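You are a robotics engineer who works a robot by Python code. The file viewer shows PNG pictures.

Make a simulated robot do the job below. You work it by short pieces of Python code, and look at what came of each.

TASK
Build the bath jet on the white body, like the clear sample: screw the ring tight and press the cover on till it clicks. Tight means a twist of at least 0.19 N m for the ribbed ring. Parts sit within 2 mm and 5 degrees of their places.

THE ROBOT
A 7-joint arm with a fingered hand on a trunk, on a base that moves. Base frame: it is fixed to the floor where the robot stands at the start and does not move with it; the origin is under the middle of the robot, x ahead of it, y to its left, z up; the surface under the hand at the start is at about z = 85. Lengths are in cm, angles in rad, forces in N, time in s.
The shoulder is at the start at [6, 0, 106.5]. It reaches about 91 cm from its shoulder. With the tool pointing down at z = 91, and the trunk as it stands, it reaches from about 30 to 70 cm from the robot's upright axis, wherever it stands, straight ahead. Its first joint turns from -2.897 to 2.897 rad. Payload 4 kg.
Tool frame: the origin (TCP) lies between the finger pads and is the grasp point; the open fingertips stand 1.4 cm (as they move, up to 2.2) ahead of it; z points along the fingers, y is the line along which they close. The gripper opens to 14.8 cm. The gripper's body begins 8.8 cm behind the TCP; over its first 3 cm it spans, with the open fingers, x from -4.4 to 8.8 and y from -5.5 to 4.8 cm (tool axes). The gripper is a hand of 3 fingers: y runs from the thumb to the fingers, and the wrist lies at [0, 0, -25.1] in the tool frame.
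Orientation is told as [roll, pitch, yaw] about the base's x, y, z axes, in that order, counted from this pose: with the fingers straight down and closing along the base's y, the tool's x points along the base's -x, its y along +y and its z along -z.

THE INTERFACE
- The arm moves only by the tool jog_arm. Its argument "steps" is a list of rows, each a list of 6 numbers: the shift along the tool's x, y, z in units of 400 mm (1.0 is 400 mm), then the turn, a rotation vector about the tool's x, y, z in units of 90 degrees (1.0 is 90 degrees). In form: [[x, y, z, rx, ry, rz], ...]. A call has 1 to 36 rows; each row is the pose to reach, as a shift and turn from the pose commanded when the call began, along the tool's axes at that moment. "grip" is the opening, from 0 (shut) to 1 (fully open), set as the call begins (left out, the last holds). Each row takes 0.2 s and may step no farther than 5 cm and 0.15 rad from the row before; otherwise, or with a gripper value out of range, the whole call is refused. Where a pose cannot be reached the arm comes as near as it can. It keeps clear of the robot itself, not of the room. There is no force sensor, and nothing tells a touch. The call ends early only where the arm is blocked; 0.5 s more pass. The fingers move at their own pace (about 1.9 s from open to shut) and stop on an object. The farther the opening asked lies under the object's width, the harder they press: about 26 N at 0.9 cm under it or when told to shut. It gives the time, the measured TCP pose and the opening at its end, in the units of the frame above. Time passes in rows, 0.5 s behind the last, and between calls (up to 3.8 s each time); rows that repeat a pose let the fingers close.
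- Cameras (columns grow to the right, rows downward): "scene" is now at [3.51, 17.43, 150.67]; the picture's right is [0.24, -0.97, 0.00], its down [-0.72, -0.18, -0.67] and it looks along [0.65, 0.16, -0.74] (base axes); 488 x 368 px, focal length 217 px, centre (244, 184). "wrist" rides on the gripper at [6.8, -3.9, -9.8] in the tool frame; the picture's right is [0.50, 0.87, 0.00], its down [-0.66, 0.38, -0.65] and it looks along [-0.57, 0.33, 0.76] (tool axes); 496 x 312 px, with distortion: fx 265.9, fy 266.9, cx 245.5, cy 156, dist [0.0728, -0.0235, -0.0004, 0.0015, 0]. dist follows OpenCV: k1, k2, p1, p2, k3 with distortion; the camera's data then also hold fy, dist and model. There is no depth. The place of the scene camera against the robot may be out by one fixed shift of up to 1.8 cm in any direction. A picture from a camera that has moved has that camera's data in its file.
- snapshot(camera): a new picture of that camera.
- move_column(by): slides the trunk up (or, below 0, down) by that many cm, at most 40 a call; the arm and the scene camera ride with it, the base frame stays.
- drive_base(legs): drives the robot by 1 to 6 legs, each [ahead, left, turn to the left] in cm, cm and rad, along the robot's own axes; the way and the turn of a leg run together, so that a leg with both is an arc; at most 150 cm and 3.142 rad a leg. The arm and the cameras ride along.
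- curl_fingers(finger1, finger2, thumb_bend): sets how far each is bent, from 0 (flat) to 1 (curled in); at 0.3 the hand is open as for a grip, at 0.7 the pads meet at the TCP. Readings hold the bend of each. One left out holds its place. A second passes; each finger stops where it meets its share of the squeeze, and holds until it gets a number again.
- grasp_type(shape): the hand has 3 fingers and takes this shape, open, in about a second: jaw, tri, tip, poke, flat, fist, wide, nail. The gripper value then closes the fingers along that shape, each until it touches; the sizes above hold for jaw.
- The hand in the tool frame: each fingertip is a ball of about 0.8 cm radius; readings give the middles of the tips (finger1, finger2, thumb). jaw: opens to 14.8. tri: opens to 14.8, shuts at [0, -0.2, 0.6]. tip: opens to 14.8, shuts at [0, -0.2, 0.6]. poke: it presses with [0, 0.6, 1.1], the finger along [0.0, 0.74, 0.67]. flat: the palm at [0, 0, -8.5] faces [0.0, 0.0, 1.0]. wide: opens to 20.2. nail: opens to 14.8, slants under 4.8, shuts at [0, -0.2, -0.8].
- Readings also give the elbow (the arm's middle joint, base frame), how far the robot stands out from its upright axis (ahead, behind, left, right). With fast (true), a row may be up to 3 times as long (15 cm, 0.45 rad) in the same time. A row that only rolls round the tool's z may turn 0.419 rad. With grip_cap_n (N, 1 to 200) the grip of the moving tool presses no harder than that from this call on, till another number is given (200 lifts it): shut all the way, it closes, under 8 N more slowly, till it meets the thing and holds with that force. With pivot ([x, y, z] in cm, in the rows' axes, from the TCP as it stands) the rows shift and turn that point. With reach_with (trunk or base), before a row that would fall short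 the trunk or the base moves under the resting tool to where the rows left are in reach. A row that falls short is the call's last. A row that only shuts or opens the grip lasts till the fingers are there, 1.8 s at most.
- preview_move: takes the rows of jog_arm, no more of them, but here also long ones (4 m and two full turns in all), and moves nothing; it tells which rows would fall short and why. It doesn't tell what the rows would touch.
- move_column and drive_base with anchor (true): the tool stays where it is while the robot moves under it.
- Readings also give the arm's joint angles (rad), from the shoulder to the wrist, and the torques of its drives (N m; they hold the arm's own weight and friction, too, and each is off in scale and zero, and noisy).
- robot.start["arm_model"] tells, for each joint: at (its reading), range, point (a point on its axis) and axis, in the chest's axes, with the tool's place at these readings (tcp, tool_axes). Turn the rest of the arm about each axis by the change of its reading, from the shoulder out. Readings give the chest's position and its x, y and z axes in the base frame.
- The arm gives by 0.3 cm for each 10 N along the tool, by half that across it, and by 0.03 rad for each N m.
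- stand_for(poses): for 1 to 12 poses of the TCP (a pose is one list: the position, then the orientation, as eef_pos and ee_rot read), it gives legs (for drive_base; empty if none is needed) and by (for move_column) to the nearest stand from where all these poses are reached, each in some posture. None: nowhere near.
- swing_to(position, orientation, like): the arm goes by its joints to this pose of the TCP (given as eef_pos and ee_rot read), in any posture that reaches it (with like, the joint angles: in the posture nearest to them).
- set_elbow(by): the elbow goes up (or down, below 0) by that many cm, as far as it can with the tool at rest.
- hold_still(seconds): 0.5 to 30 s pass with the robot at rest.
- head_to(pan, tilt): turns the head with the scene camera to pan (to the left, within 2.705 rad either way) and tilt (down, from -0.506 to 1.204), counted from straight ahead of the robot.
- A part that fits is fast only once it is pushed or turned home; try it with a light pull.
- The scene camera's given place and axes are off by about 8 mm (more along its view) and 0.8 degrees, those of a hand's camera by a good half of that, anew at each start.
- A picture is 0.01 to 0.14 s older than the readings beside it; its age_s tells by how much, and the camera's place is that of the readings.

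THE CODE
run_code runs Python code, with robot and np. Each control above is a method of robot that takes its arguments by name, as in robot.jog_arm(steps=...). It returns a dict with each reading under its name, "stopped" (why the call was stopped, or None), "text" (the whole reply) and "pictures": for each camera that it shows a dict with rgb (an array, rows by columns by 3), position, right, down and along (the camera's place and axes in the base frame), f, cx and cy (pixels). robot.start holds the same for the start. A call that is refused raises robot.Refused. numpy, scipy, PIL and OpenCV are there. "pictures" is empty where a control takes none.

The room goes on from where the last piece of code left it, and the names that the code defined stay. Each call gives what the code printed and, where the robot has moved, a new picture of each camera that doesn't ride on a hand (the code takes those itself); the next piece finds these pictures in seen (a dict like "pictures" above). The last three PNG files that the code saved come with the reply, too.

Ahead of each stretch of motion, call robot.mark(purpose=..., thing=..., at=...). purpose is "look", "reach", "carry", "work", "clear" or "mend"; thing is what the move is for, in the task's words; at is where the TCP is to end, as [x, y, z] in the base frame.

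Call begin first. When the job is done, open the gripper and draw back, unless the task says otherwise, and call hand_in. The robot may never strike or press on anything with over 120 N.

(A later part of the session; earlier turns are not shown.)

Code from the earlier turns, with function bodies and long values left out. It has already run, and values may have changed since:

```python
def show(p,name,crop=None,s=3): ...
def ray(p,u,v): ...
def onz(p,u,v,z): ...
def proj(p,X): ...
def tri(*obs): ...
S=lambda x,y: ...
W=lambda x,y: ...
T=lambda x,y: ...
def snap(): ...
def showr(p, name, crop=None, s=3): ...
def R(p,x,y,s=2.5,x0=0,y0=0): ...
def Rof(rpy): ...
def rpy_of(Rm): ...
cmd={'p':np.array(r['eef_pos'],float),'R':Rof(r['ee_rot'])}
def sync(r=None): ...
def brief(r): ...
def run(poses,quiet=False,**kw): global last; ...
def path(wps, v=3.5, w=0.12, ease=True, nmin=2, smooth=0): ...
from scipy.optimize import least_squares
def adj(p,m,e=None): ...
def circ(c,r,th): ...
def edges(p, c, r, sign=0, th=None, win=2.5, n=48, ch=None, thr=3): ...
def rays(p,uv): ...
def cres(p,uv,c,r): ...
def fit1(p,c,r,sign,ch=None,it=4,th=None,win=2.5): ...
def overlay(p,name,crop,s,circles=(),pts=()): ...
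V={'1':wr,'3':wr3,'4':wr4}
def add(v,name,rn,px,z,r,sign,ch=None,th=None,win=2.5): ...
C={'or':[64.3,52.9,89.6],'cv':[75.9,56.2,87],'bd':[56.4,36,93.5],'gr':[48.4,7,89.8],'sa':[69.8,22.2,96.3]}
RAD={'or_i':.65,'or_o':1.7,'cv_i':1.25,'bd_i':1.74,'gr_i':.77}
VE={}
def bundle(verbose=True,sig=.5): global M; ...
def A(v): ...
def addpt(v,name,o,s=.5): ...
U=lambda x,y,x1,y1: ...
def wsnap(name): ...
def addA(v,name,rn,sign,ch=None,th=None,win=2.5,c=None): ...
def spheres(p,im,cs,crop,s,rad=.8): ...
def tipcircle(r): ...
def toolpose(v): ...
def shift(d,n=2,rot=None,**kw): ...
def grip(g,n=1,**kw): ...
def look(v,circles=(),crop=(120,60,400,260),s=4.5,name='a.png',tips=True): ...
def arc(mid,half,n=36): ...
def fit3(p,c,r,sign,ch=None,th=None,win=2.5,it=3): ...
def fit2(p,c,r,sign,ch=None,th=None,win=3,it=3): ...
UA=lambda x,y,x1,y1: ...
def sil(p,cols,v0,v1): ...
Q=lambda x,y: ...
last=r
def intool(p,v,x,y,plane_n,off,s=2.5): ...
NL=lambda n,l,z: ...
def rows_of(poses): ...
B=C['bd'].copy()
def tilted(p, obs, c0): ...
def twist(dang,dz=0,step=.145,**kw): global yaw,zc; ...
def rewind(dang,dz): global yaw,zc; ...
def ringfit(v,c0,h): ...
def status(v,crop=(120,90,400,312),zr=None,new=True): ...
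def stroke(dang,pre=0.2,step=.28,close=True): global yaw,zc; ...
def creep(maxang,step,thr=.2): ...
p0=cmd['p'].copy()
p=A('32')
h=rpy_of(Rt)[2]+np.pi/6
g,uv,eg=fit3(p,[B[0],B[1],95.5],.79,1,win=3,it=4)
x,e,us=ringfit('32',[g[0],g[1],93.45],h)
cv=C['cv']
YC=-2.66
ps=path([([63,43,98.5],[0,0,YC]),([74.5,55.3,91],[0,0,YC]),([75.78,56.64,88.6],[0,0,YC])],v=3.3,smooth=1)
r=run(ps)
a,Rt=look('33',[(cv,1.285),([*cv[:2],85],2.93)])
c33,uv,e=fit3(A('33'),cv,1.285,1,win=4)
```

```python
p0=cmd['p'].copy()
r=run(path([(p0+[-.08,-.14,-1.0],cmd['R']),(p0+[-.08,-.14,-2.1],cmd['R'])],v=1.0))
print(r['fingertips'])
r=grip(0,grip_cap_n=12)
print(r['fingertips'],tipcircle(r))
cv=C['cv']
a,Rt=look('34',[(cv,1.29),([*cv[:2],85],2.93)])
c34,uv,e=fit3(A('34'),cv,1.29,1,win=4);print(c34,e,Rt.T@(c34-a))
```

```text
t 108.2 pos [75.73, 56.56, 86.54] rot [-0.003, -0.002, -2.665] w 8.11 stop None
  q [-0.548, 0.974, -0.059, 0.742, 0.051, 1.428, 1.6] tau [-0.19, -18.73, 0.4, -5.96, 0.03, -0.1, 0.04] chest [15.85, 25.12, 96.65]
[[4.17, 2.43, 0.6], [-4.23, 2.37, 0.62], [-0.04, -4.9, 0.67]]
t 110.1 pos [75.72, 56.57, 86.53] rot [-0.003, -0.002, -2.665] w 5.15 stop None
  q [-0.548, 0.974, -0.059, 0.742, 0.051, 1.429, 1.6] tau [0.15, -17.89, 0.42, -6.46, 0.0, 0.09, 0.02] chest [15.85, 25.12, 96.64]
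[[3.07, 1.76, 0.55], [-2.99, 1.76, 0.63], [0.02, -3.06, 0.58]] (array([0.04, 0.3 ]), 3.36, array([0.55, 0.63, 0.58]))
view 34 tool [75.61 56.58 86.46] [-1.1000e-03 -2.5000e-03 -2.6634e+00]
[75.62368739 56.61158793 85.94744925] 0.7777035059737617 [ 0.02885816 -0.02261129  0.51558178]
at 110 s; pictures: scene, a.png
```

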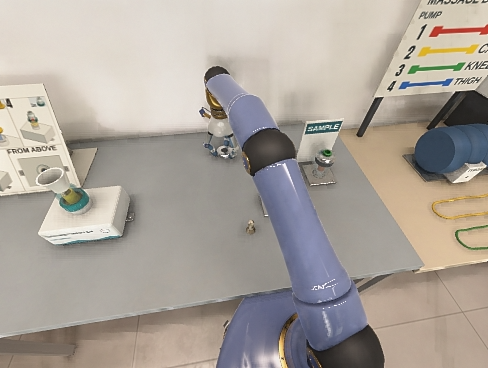

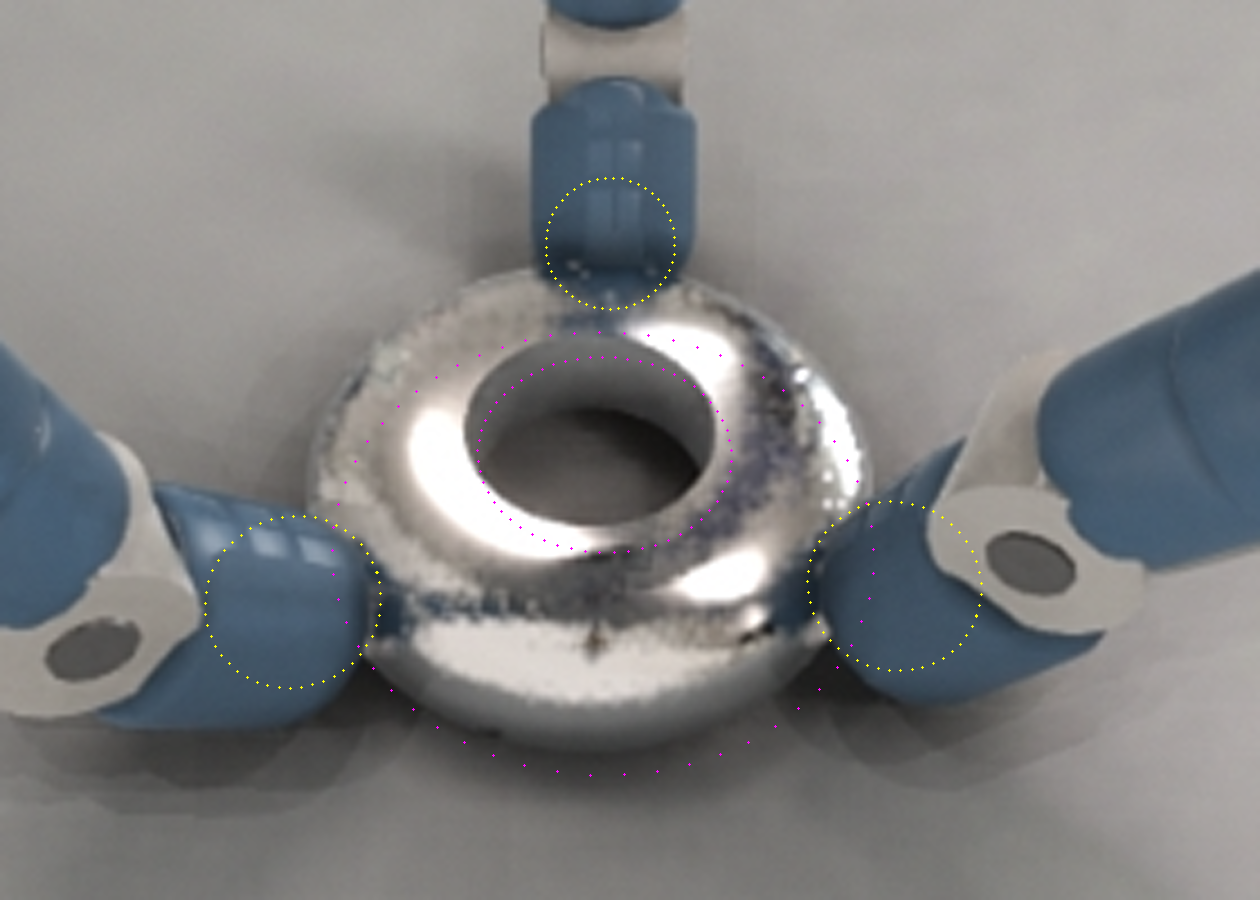

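```python
robot.mark(purpose='carry',thing='cover',at=[56.45,36.3,95.0])
p0=cmd['p'].copy()
r=run(path([(p0+[-.4,-.4,2.6],cmd['R'])],v=1.0))
print(r['fingertips'],tipcircle(r))
a,Rt=look('35',tips=False)
c35,uv,e=fit3(A('35'),a+Rt@np.array([0.02,.28,.2]),1.29,1,win=4,it=4);print(c35,e,Rt.T@(c35-a))
overlay(A('35'),'a.png',(160,90,350,250),6.5,[(c35-[0,0,1.23],2.93)],[uv]);
```

```text
t 111.5 pos [75.34, 56.14, 89.06] rot [-0.003, -0.002, -2.663] w 5.14 stop None
  q [-0.546, 0.942, -0.059, 0.723, 0.051, 1.48, 1.597] tau [0.17, -19.48, 0.3, -6.72, -0.02, -0.07, 0.0] chest [15.85, 25.13, 96.64]
[[3.07, 1.76, 0.55], [-3.15, 1.82, 0.6], [0.02, -3.06, 0.58]] (array([-0.05,  0.36]), 3.42, array([0.55, 0.6 , 0.58]))
view 35 tool [75.34 56.23 88.93] [-2.5000e-03 -4.0000e-04 -2.6627e+00]
[75.53218613 56.00036478 88.79117843] 0.23812817353412002 [0.06861865 0.29164217 0.14091784]
at 111 s; pictures: scene, a.png
```

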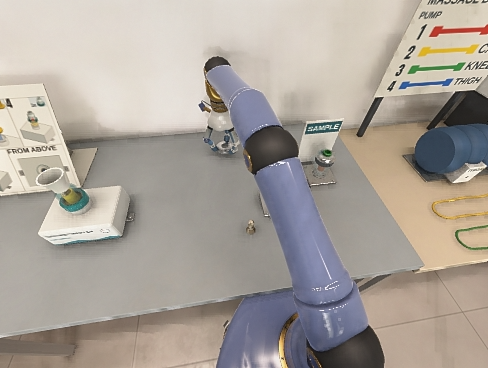

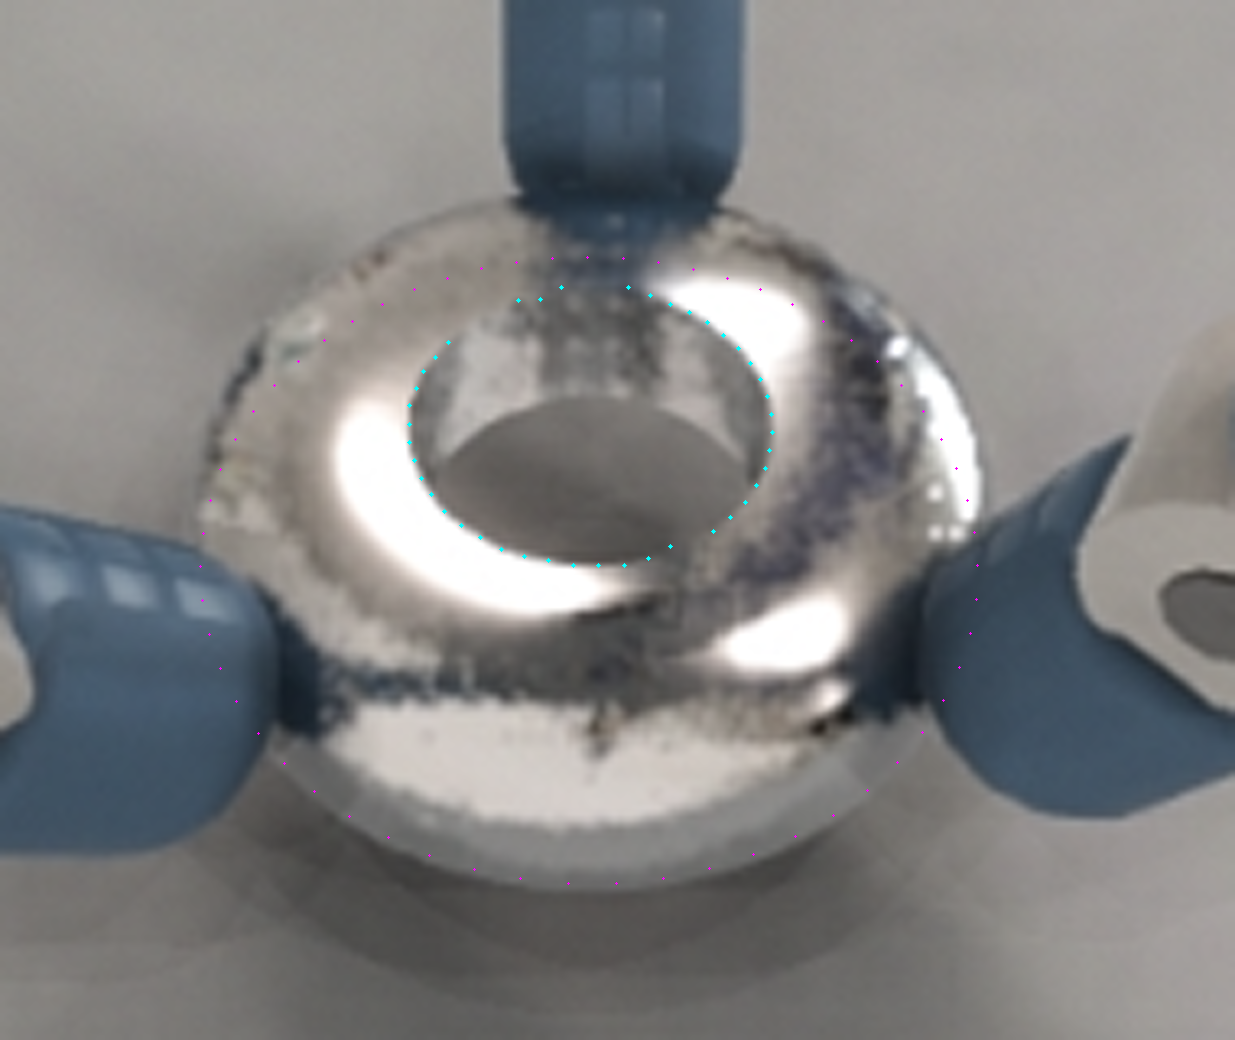

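```python
cin=Rt.T@(c35-a)
cmd['p']=(a+np.array(last['eef_pos']))/2
Rm=Rof([0,0,YC]);tgt=np.r_[np.array([56.48,36.28])-(Rm@cin)[:2],97.6]
ps=path([([72,52.5,94],Rm),([64,44,99],Rm),(tgt+[.6,.6,1.3],Rm),(tgt,Rm)],v=2.8,smooth=1)
print(robot.preview_move(steps=rows_of(ps))['text'])
r=run(ps)
print(r['fingertips'],tipcircle(r))
wsnap('36');a,Rt=toolpose('36');p=A('36');h=rpy_of(Rt)[2]+np.pi/6;print(a,rpy_of(Rt))
c36,uv,e=fit3(p,a+Rt@cin,1.29,0,win=2,it=3);print(c36,e,Rt.T@(c36-a))
overlay(p,'a.png',(150,90,360,290),5.5,[([B[0],B[1],95.35],1.22),([B[0],B[1],93.45],2.76),([B[0],B[1],91.78],2.82),(c36-[0,0,1.23],2.93)],[uv]);
```

```text
every row is in reach
fingertips at the last pose, as now bent (base frame): [[59.9, 36.3, 97.1], [54.5, 33.5, 97.0], [54.9, 39.2, 97.0]]
t 114.6 pos [56.3, 36.45, 97.71] rot [-0.003, 0.0, -2.663] w 5.14 stop None
  q [-0.436, 0.028, -0.124, 1.887, 0.005, 1.227, 1.403] tau [-0.19, -7.18, 0.72, -7.05, -0.08, -0.01, 0.06] chest [15.84, 25.12, 96.64]
[[3.07, 1.76, 0.55], [-2.89, 1.68, 0.6], [0.04, -3.06, 0.48]] (array([0.11, 0.26]), 3.32, array([0.55, 0.6 , 0.48]))
[56.18862642 36.39056667 97.55326901] [-3.71327307e-03  3.29865459e-04 -2.66251006e+00]
[56.37917303 36.10139023 97.32371785] 0.3120105868561558 [0.03571851 0.34530585 0.22828232]
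at 115 s; pictures: scene, a.png
```

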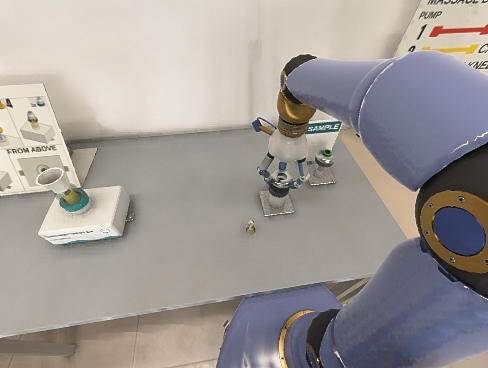

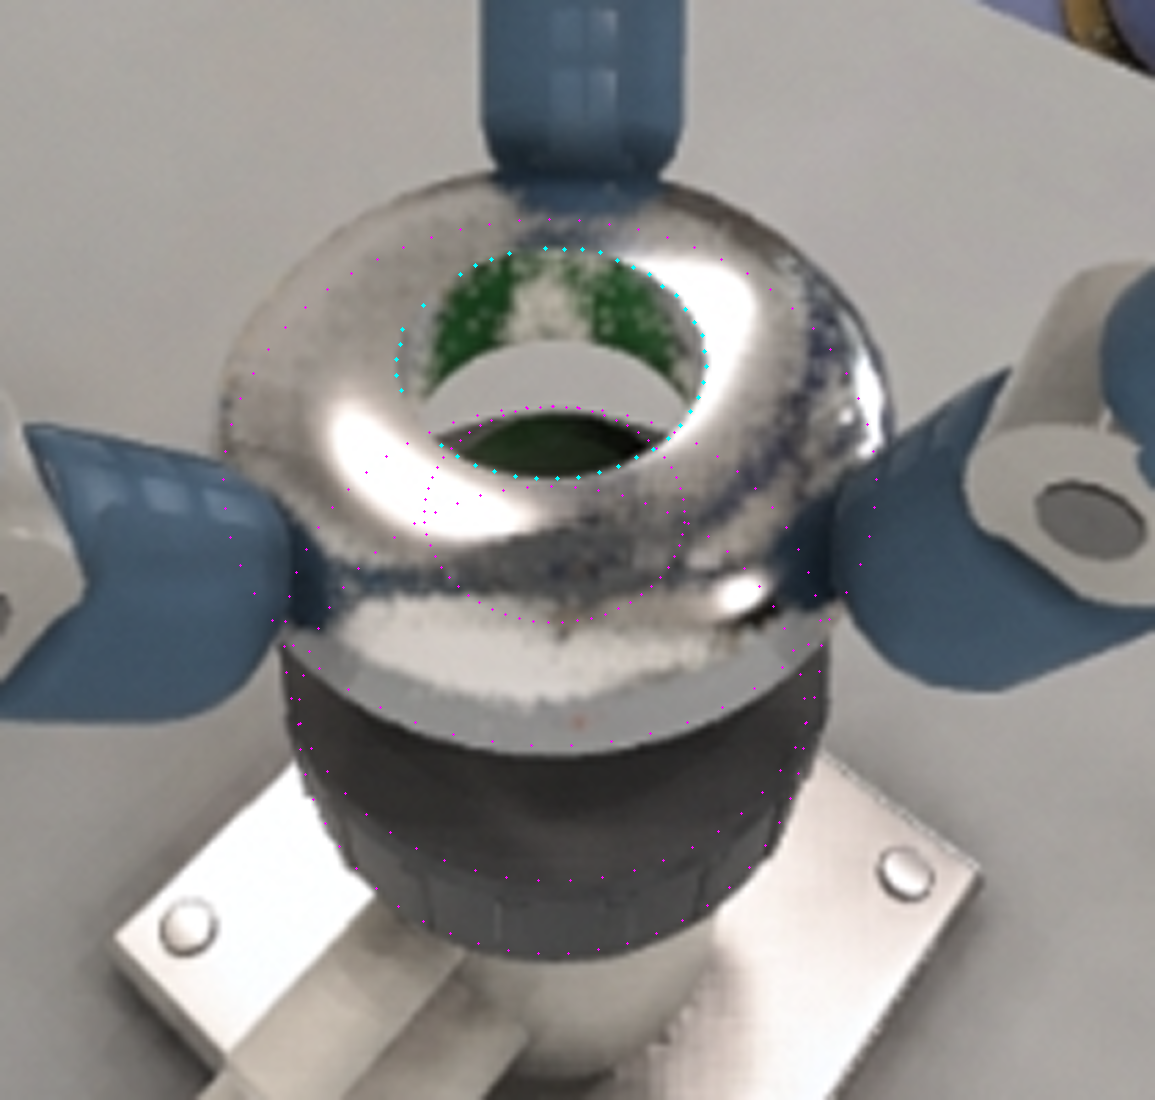

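```python
def screw(v,x,y,s,x0,y0,z=85.9):
    return onz(*R(A(v),x,y,s,x0,y0),z)
showr(V['32'],'b.png',(170,170,340,300),7)
for v in ('32','36'):
    pp=A(v)
    print(v,'ring bottom',fit2(pp,[B[0],B[1],91.78],2.82,1,th=arc(h+np.pi+.15,.55),win=3)[0].round(3),'ring far',fit2(pp,[B[0],B[1],93.45],2.76,1,th=arc(h,.3) ,win=3)[0].round(3))
print('36 screws',screw('36',188,926,5.5,150,90),screw('36',906,873,5.5,150,90))
print('32 screws',screw('32',481,666,2.5,0,0),screw('32',784,643,2.5,0,0),C['scBR'],C['scFL'])
print('green 32',fit1(A('32'),[B[0],B[1],95.5],.79,1)[:2])
for v in ('33','35','36'):
    pp=A(v);aa,RR=toolpose(v)
    c0=C['cv'] if v=='33' else aa+RR@cin
    cb,uv,e=fit2(pp,c0-[0,0,1.23],2.95,0,th=arc(h+np.pi,.8),win=3)
    ct,uv,e2=fit2(pp,c0,1.29,0,win=2)
    print(v,'cover bottom',cb.round(3),round(e,2),'top',ct.round(3),round(e2,2),(RR.T@(cb-aa)).round(2),(RR.T@(ct-aa)).round(2))
```

```text
32 ring bottom [56.461 36.219 91.78 ] ring far [56.453 36.199 93.45 ]
36 ring bottom [56.472 36.368 91.78 ] ring far [56.48  36.372 93.45 ]
36 screws [60.91723641 33.94437138 85.9       ] [51.95124294 38.72266282 85.9       ]
32 screws [60.89990501 33.7699808  85.9       ] [51.94225168 38.52358324 85.9       ] [60.9307258  33.9246074  85.89986321] [51.9261755  38.69151801 85.91125174]
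green 32 (array([56.4131151 , 36.21865746, 95.5       ]), np.float64(0.78803816941114))
33 cover bottom [75.734 56.541 85.002] 0.58 top [75.799 56.641 86.232] 0.31 [-0.26  0.16  3.44] [-0.16  0.1   2.21]
35 cover bottom [75.551 56.023 87.561] 0.12 top [75.533 56.001 88.791] 0.32 [0.1  0.28 1.37] [0.07 0.29 0.14]
36 cover bottom [56.42  36.186 96.181] 0.11 top [56.421 36.155 97.411] 0.49 [0.11 0.29 1.37] [0.1  0.32 0.14]
at 115 s; pictures: b.png
```

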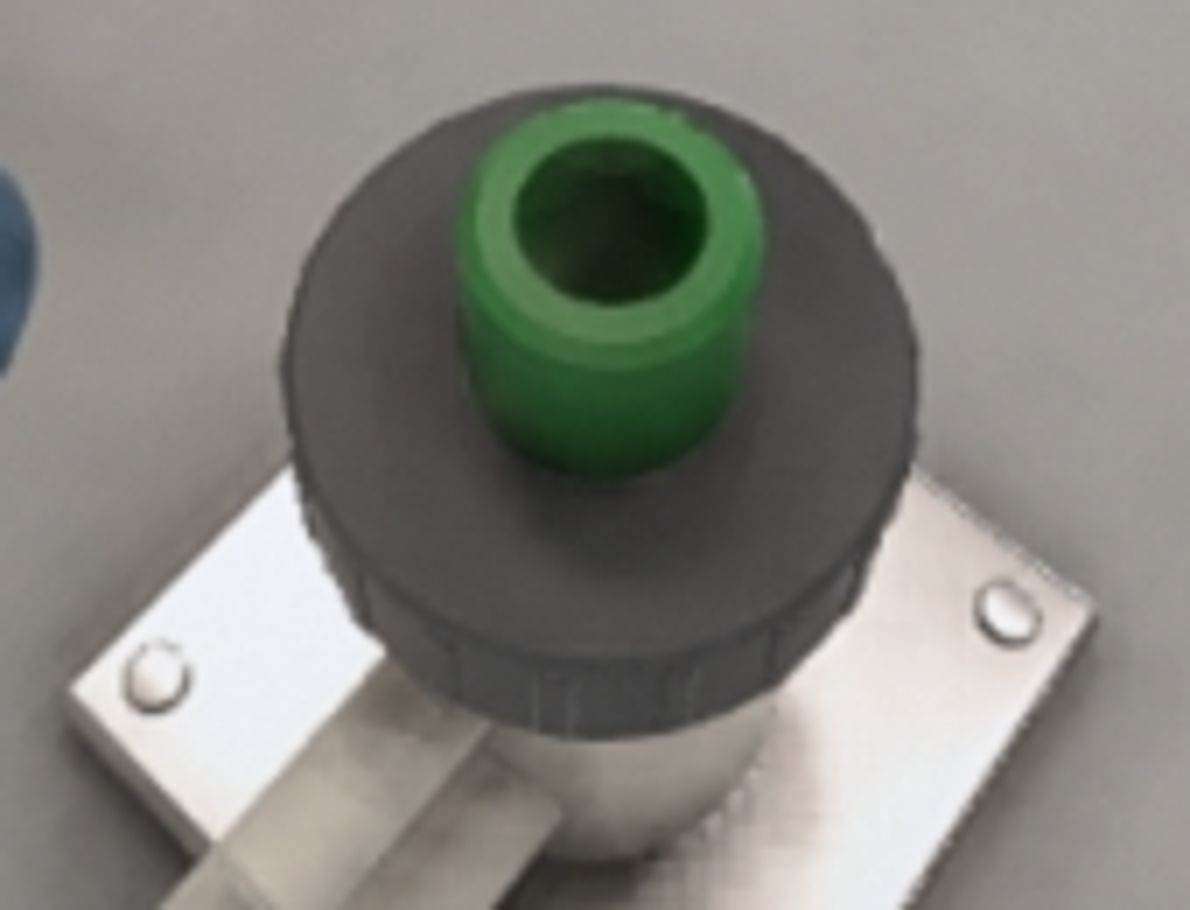

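```python
cin=np.array([.09,.3,.14])
p0=cmd['p'].copy();d=np.array([.03,.19,0])
r=run(path([(p0+d+[0,0,-.3],cmd['R']),(p0+d+[0,0,-2.1],cmd['R'])],v=.45))
print(r['fingertips'],tipcircle(r))
def cstatus(v,zb=None,crop=(150,80,360,280)):
    wsnap(v);a,Rt=toolpose(v);p=A(v);h=rpy_of(Rt)[2]+np.pi/6
    g,uv,eg=fit3(p,[B[0],B[1],95.5],.79,1,win=5,it=4)
    c0=a+Rt@cin-[0,0,1.23]
    if zb: c0=np.array([g[0],g[1],zb])
    cb,uv2,e=fit2(p,c0,2.95,-1,th=arc(h+np.pi,.7),win=5,it=4)
    s=least_squares(lambda x:cres(p,uv2,[g[0],g[1],x[0]],2.95),[cb[2]],loss='soft_l1',f_scale=.3)
    rb,uv3,e3=fit2(p,[B[0],B[1],91.78],2.82,1,th=arc(h+np.pi+.15,.55),win=3)
    print('view',v,'tool',a.round(2),rpy_of(Rt).round(4),'\n green',g.round(2),round(eg,2),'cover bottom',cb.round(2),round(e,2),(Rt.T@(cb-a)).round(2),'z if coaxial',s.x.round(2),'ring bottom',rb.round(2))
    overlay(p,'a.png',crop,5.5,[],[uv,uv2,uv3]);return a,Rt,g,cb
cstatus('37');
```

```text
t 116.5 pos [56.34, 36.48, 95.86] rot [-0.001, -0.002, -2.666] w 4.35 stop None
  q [-0.436, 0.049, -0.122, 1.923, 0.005, 1.173, 1.407] tau [-1.28, -6.35, 1.98, -5.06, 0.73, -0.01, -0.01] chest [15.84, 25.07, 96.65]
[[2.48, 1.52, 0.39], [-2.47, 1.38, 0.34], [0.04, -2.24, 0.25]] (array([0.03, 0.44]), 2.68, array([0.39, 0.34, 0.25]))
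view 37 tool [56.32 36.45 95.79] [ 1.0000e-04  2.0000e-04 -2.6652e+00] 
 green [56.41 36.37 95.54] 0.12 cover bottom [56.77 36.15 94.42] 0.76 [0.26 0.48 1.37] z if coaxial [94.49] ring bottom [56.45 36.36 91.78]
at 116 s; pictures: scene, a.png
```

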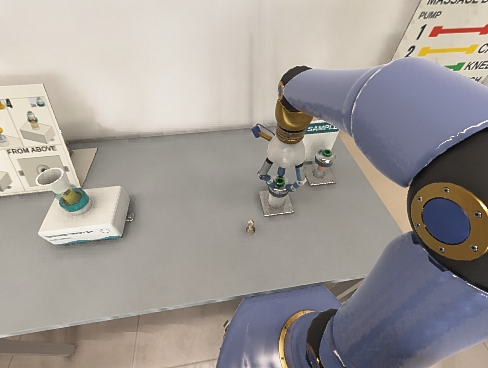

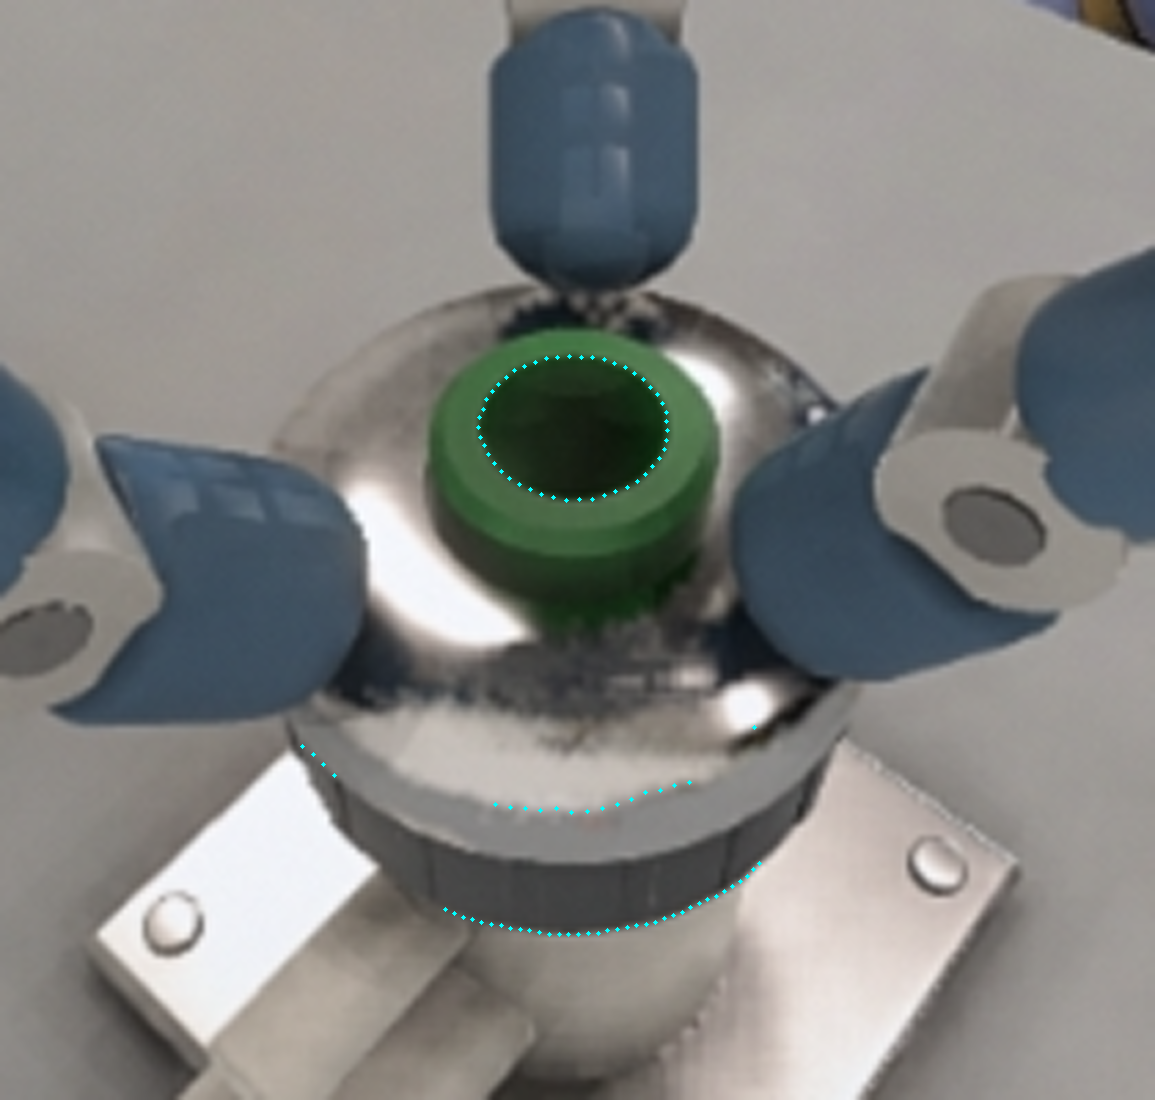

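```python
def zfit(v,g,z0,r,sign,half=.6,win=3,off=0):
    p=A(v);hh=np.arctan2(*(np.array(g)-p['position'])[[1,0]]);z=z0
    for w in (win,2,1.5):
        uv=edges(p,[g[0],g[1],z],r,sign,th=arc(hh+np.pi+off,half),win=w)
        s=least_squares(lambda x:cres(p,uv,[g[0],g[1],x[0]],r),[z],loss='soft_l1',f_scale=.3);z=s.x[0]
    return round(z,2),round(float(np.std(s.fun)),2),len(uv)
ax=[56.45,36.36,95.54]
print('cover bottom',zfit('37',ax,93.5,2.95,-1),'ring bottom',zfit('37',ax,91.8,2.82,1,off=.15))
for v in ('10','12','17','18'): print(v,'sample cover bottom',zfit(v,C['sa'],93.35,2.95,-1),'ring bottom',zfit(v,C['sa'],91.7,2.82,1),C['sa'][2])
showr(V['37'],'a.png',(180,150,330,270),8)
```

```text
cover bottom (np.float64(93.56), 0.15, 36) ring bottom (np.float64(91.8), 0.16, 36)
10 sample cover bottom (np.float64(93.41), 0.24, 36) ring bottom (np.float64(91.68), 0.16, 36) 95.54653103897192
12 sample cover bottom (np.float64(93.44), 0.19, 36) ring bottom (np.float64(91.73), 0.13, 36) 95.54653103897192
17 sample cover bottom (np.float64(93.41), 0.12, 36) ring bottom (np.float64(91.69), 0.12, 36) 95.54653103897192
18 sample cover bottom (np.float64(93.4), 0.16, 36) ring bottom (np.float64(91.68), 0.16, 36) 95.54653103897192
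at 116 s; pictures: a.png
```

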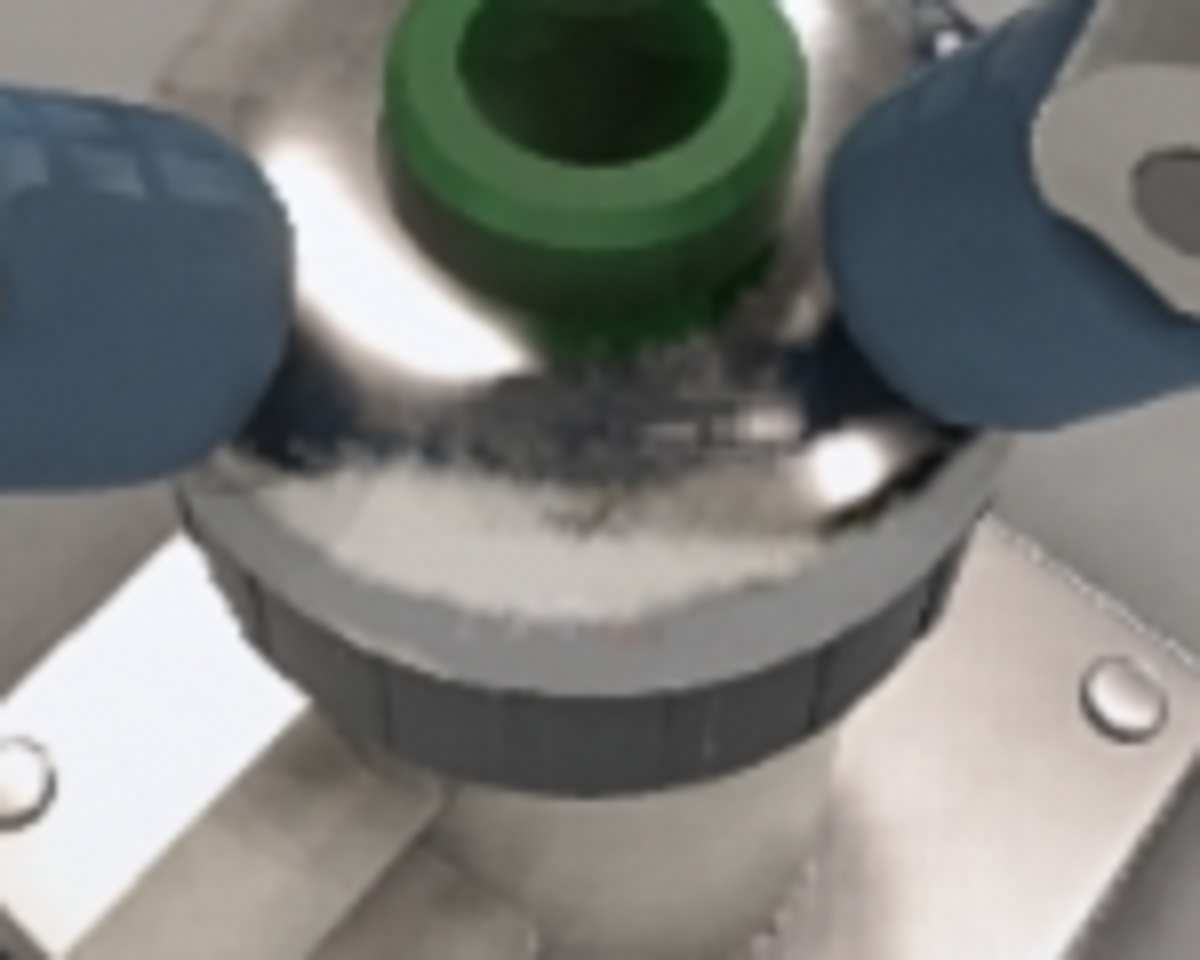

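```python
robot.mark(purpose='work',thing='cover',at=[56.45,36.35,95.0])
p0=cmd['p'].copy();print(p0);d=np.array([.11,-.08,0])
Rm=cmd['R']
r=run([(p0+d+[0,0,.7],Rm)]*3+path([(p0+d+[0,0,-.6],Rm)],v=.3,ease=False)[:0]+[(p0+d+[0,0,z],Rm) for z in (.4,.1,-.2,-.45,-.6)],grip=0.205,grip_cap_n=26)
print(r['fingertips'],tipcircle(r))
def force(r):
    t=r['joint torques'];return round((t[1]+7.9)/.362,1),round((t[3]+6.65)/.33,1)
print('force est',force(r))
def cst(v):
    wsnap(v);a,Rt=toolpose(v);p=A(v)
    g,uv,eg=fit3(p,[B[0],B[1],95.5],.79,1,win=5,it=4);g2=fit1(p,[B[0],B[1],95.54],.79,1,win=5)[0]
    ax=g2+[.04,-.01,0]
    cb=zfit(v,ax,93.5,2.95,-1,win=2.5);rb=zfit(v,ax,91.8,2.82,1,off=.15)
    print(v,'tool',a.round(2),'green',g.round(2),round(eg,2),'cover bottom',cb,'ring bottom',rb,'diff',round(cb[0]-rb[0],2))
    showr(p,'a.png',(150,80,360,280),5.5)
cst('38')
```

```text
[56.31410004 36.69668675 95.5       ]
t 118.6 pos [56.35, 36.39, 95.98] rot [0.008, -0.002, -2.665] w 3.0 stop None
  q [-0.436, 0.049, -0.119, 1.918, -0.003, 1.178, 1.414] tau [-0.82, 2.03, 1.52, 0.58, 0.7, -1.17, 0.03] chest [15.56, 25.07, 96.69]
[[1.69, 1.0, 0.52], [-1.93, 1.11, 0.56], [-0.02, -2.23, 0.54]] (array([-0.15, -0.09]), 2.14, array([0.52, 0.56, 0.54]))
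force est (27.4, 21.9)
38 tool [56.32 36.28 95.95] green [56.46 36.18 95.48] 0.13 cover bottom (np.float64(93.44), 0.23, 36) ring bottom (np.float64(91.65), 0.26, 36) diff 1.79
at 119 s; pictures: scene, a.png
```

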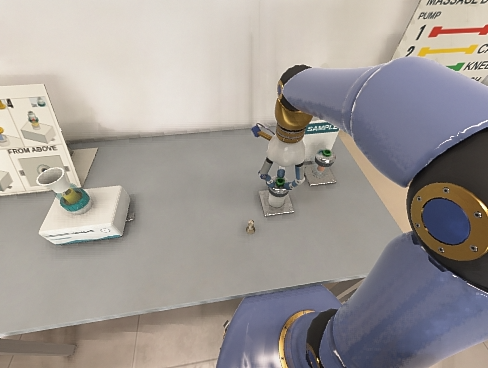

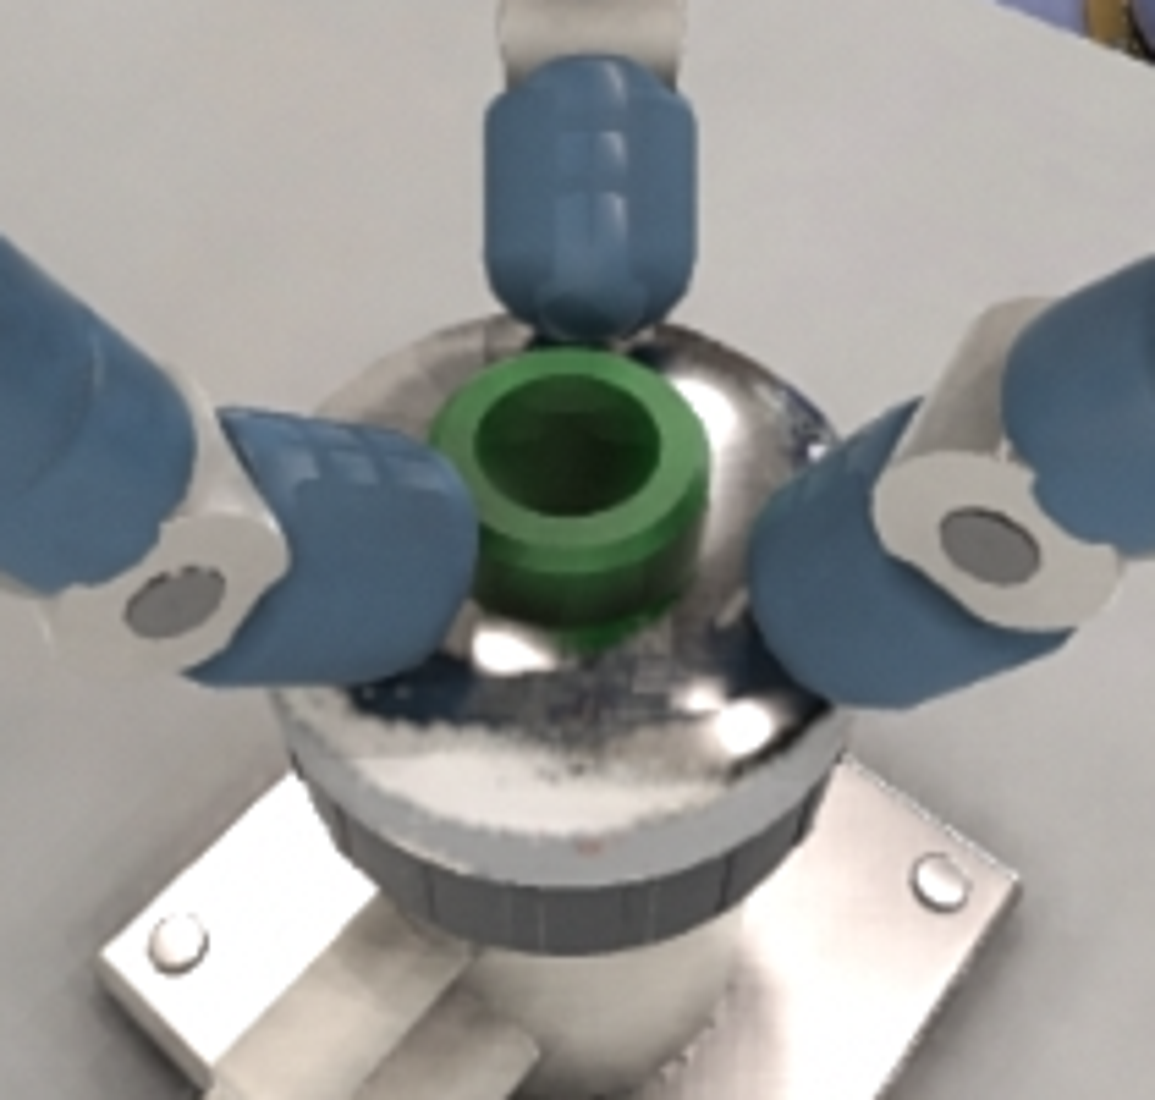

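```python
p1=cmd['p'].copy()
r=run([(p1+[0,0,-z],Rm) for z in (.25,.5,.75,.9)])
print(r['fingertips'],tipcircle(r));print('force est',force(r))
cst('39')
```

```text
t 119.9 pos [56.3, 36.37, 95.95] rot [0.014, 0.0, -2.664] w 3.01 stop None
  q [-0.44, 0.049, -0.117, 1.92, -0.01, 1.175, 1.421] tau [-0.86, 9.74, 1.69, 6.68, 1.13, -1.83, 0.02] chest [15.53, 25.11, 96.73]
[[1.8, 0.9, 0.41], [-1.93, 1.11, 0.56], [-0.02, -2.23, 0.54]] (array([-0.13, -0.07]), 2.16, array([0.41, 0.56, 0.54]))
force est (48.7, 40.4)
39 tool [56.21 36.45 96.  ] green [56.43 36.34 95.51] 0.1 cover bottom (np.float64(93.37), 0.24, 36) ring bottom (np.float64(91.56), 0.31, 36) diff 1.81
at 120 s; pictures: scene, a.png
```

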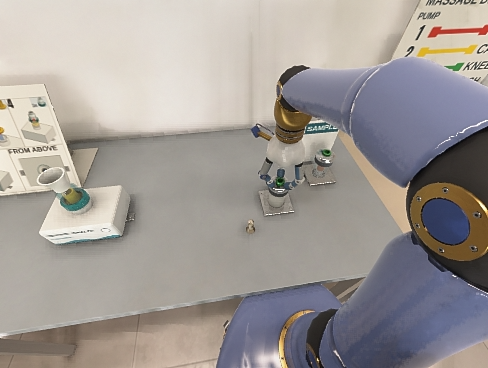

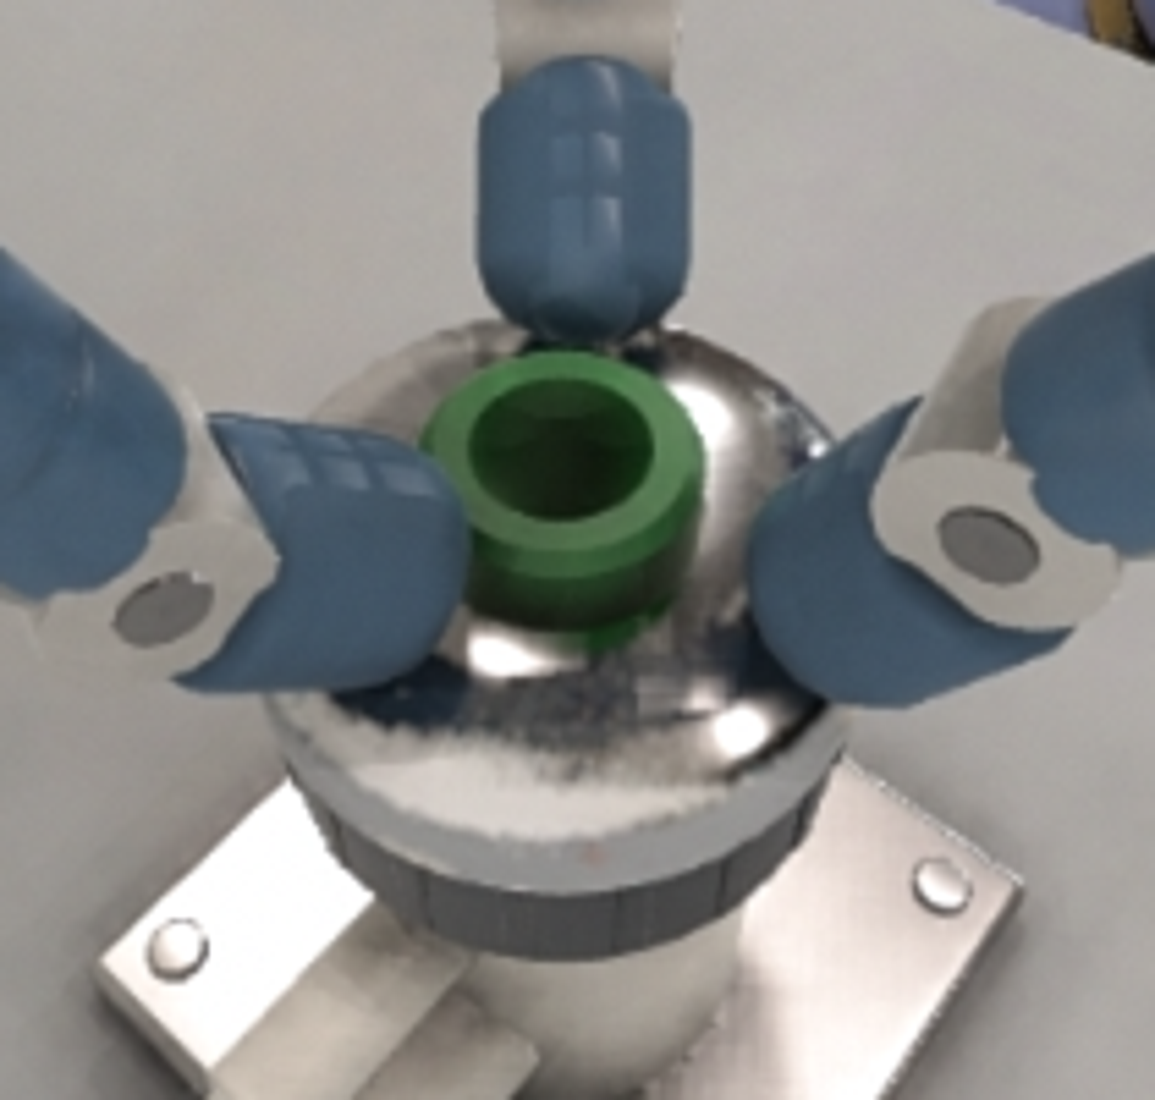

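```python
p1=cmd['p'].copy();print(p1)
r=run(path([(p1+[.1,-.1,2.4],Rm)],v=1.0,ease=False))
p2=cmd['p'].copy()
r=run([(p2,Rm)]*2+path([(p2+[0,0,-1.65],Rm)],v=.7,ease=False),grip=0.5)
print(r['fingertips'],tipcircle(r));print('force est',force(r))
cst('40')
```

```text
[56.42410004 36.61668675 94.        ]
t 121.6 pos [56.42, 36.52, 96.38] rot [0.0, -0.003, -2.664] w 3.01 stop None
  q [-0.429, 0.045, -0.119, 1.906, 0.007, 1.192, 1.4] tau [0.23, -7.33, 0.58, -6.48, -0.03, -0.12, 0.02] chest [15.86, 25.11, 96.6]
t 123.6 pos [56.54, 36.49, 94.68] rot [0.0, -0.005, -2.664] w 7.37 stop None
  q [-0.428, 0.061, -0.119, 1.943, 0.01, 1.143, 1.396] tau [0.3, -8.4, 0.48, -6.4, -0.02, -0.13, 0.0] chest [15.86, 25.11, 96.6]
[[3.95, 2.2, 0.63], [-3.88, 2.21, 0.64], [0.03, -4.46, 0.65]] (array([0.03, 0.02]), 4.48, array([0.63, 0.64, 0.65]))
force est (-1.4, 0.8)
40 tool [56.52 36.47 94.61] green [56.51 36.35 95.46] 0.11 cover bottom (np.float64(93.49), 0.31, 36) ring bottom (np.float64(91.71), 0.28, 34) diff 1.78
at 124 s; pictures: scene, a.png
```

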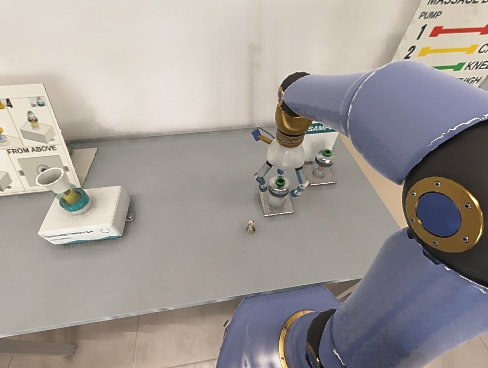

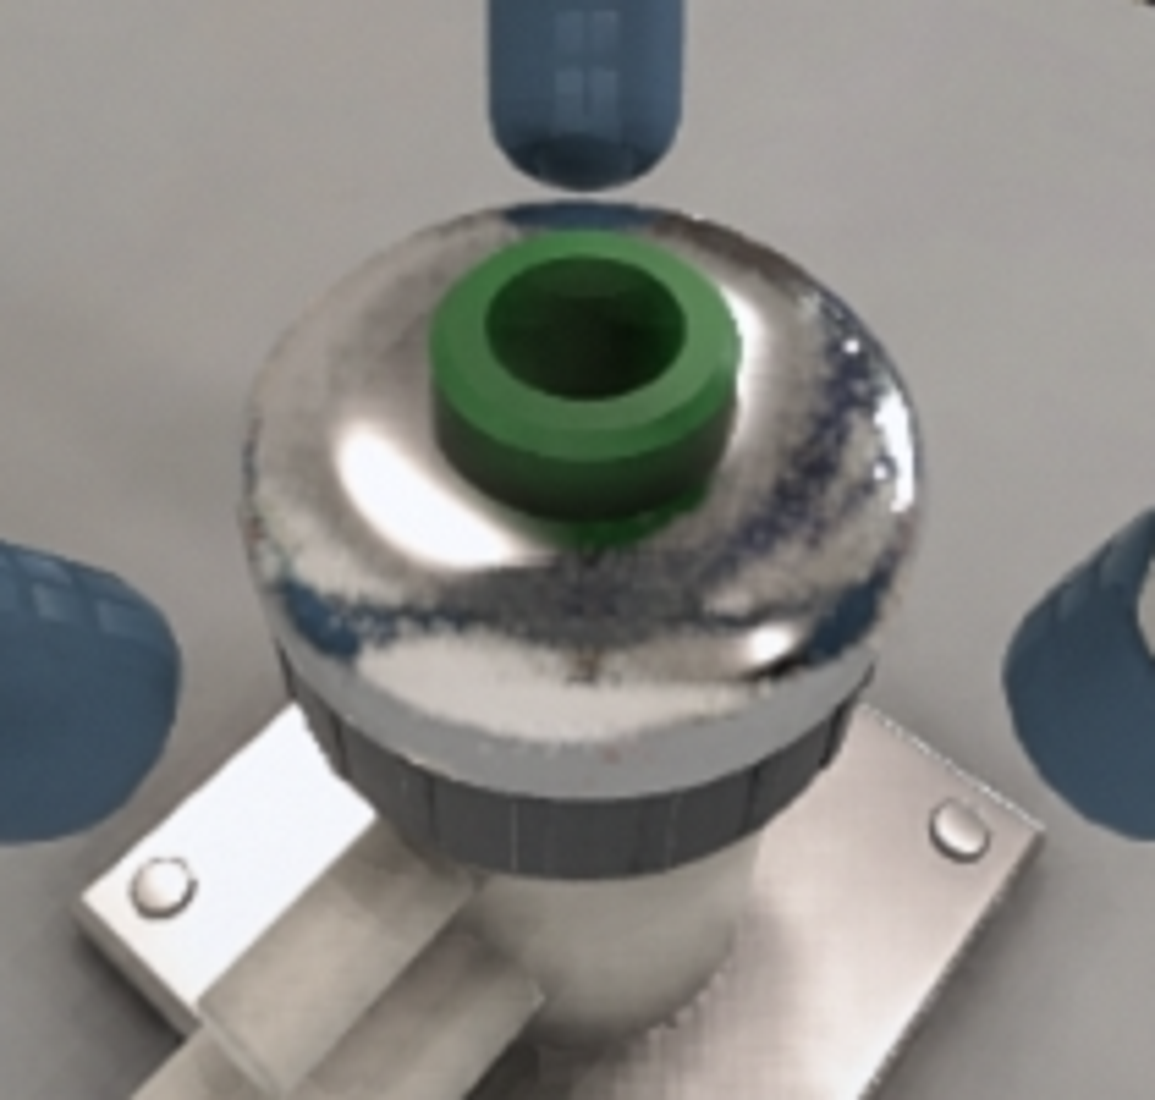

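```python
p2=cmd['p']+np.array([0,-.1,.12])
r=run([(p2,Rm)]*2,grip=0,grip_cap_n=4)
if r['gripper_width']>5.9: r=grip(0)
print(r['fingertips'],tipcircle(r));print('force est',force(r))
cst('41')
r=run([(p2+[0,0,z],Rm) for z in (.15,.3,.45)])
print(r['fingertips'],tipcircle(r));print('force est',force(r))
cst('42')
```

```text
t 124.5 pos [56.43, 36.48, 94.72] rot [0.0, -0.003, -2.662] w 5.46 stop None
  q [-0.426, 0.059, -0.12, 1.941, 0.01, 1.145, 1.395] tau [0.36, -7.75, 0.34, -6.56, -0.22, -0.09, 0.06] chest [15.85, 25.11, 96.6]
[[3.23, 1.83, 0.67], [-3.15, 1.89, 0.61], [0.06, -3.53, 0.6]] (array([0.02, 0.11]), 3.64, array([0.67, 0.61, 0.6 ]))
force est (0.4, 0.3)
41 tool [56.53 36.39 94.81] green [56.51 36.33 95.54] 0.09 cover bottom (np.float64(93.37), 0.28, 36) ring bottom (np.float64(91.57), 0.39, 34) diff 1.8
t 125.6 pos [56.41, 36.38, 95.45] rot [0.0, -0.003, -2.662] w 5.06 stop None
  q [-0.428, 0.054, -0.119, 1.932, 0.009, 1.157, 1.396] tau [1.15, -7.7, -0.2, -6.68, -0.28, -0.07, -0.01] chest [15.85, 25.11, 96.61]
[[3.02, 1.52, 0.46], [-3.01, 1.75, 0.5], [-0.07, -3.2, 0.59]] (array([-0.05,  0.16]), 3.36, array([0.46, 0.5 , 0.59]))
force est (0.6, -0.1)
42 tool [56.44 36.45 95.27] green [56.42 36.33 95.55] 0.11 cover bottom (np.float64(93.36), 0.26, 36) ring bottom (np.float64(91.56), 0.34, 35) diff 1.8
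at 126 s; pictures: scene, a.png
```

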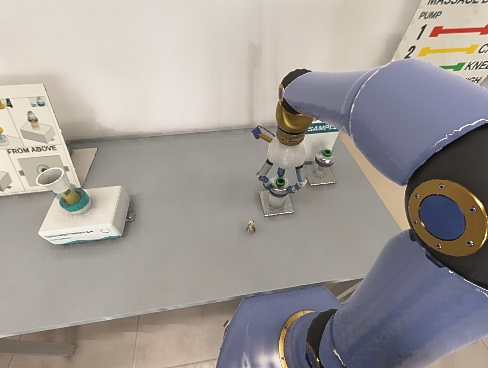

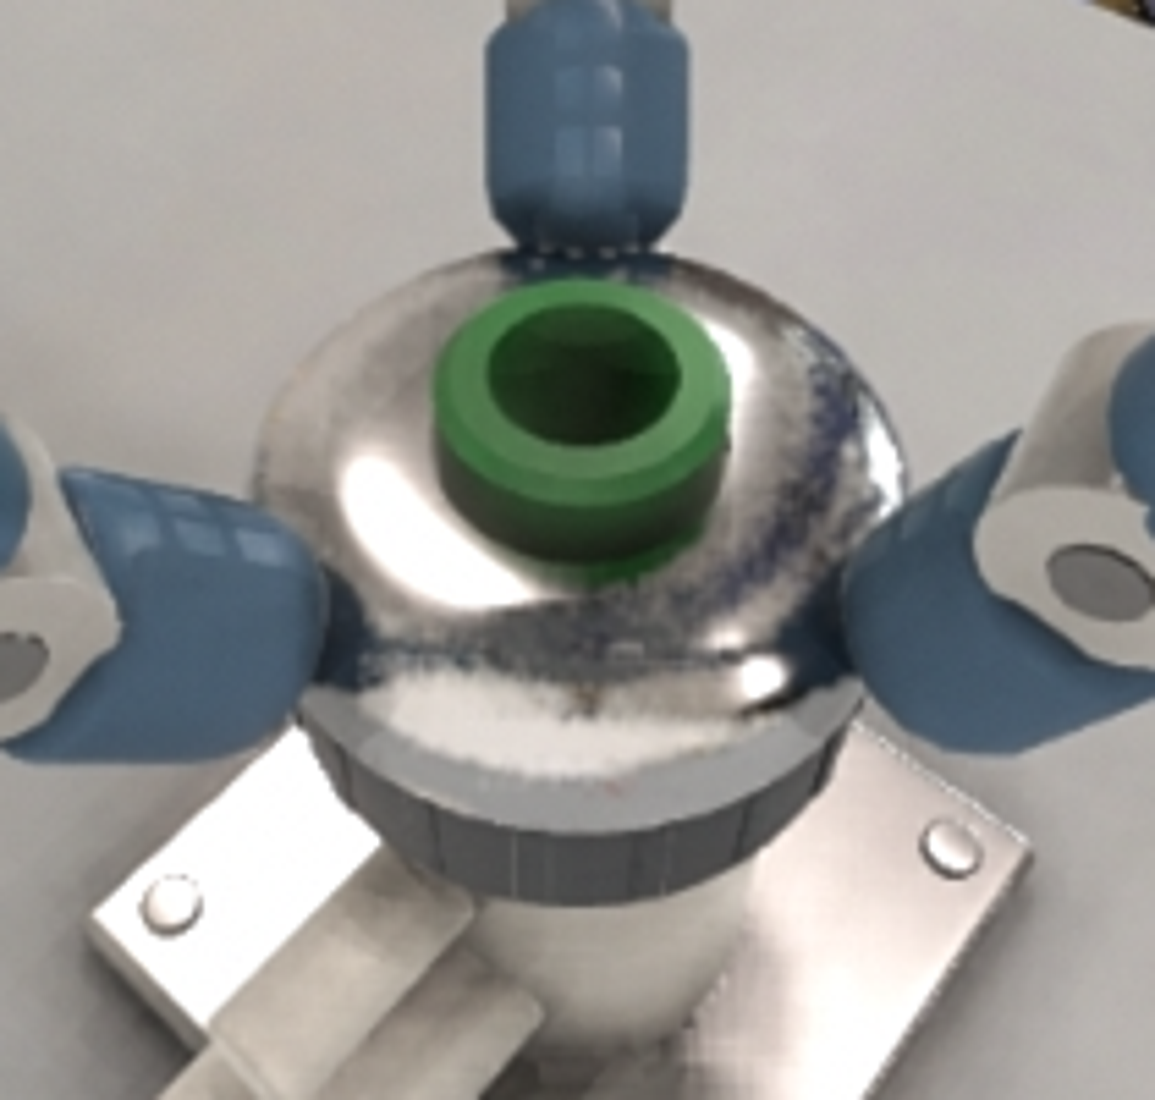

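```python
showr(V['41'],'a.png',(150,80,360,280),5.5)
showr(V['35'],'b.png',(150,80,360,280),5.5)
```

```text
at 126 s; pictures: a.png, b.png
```

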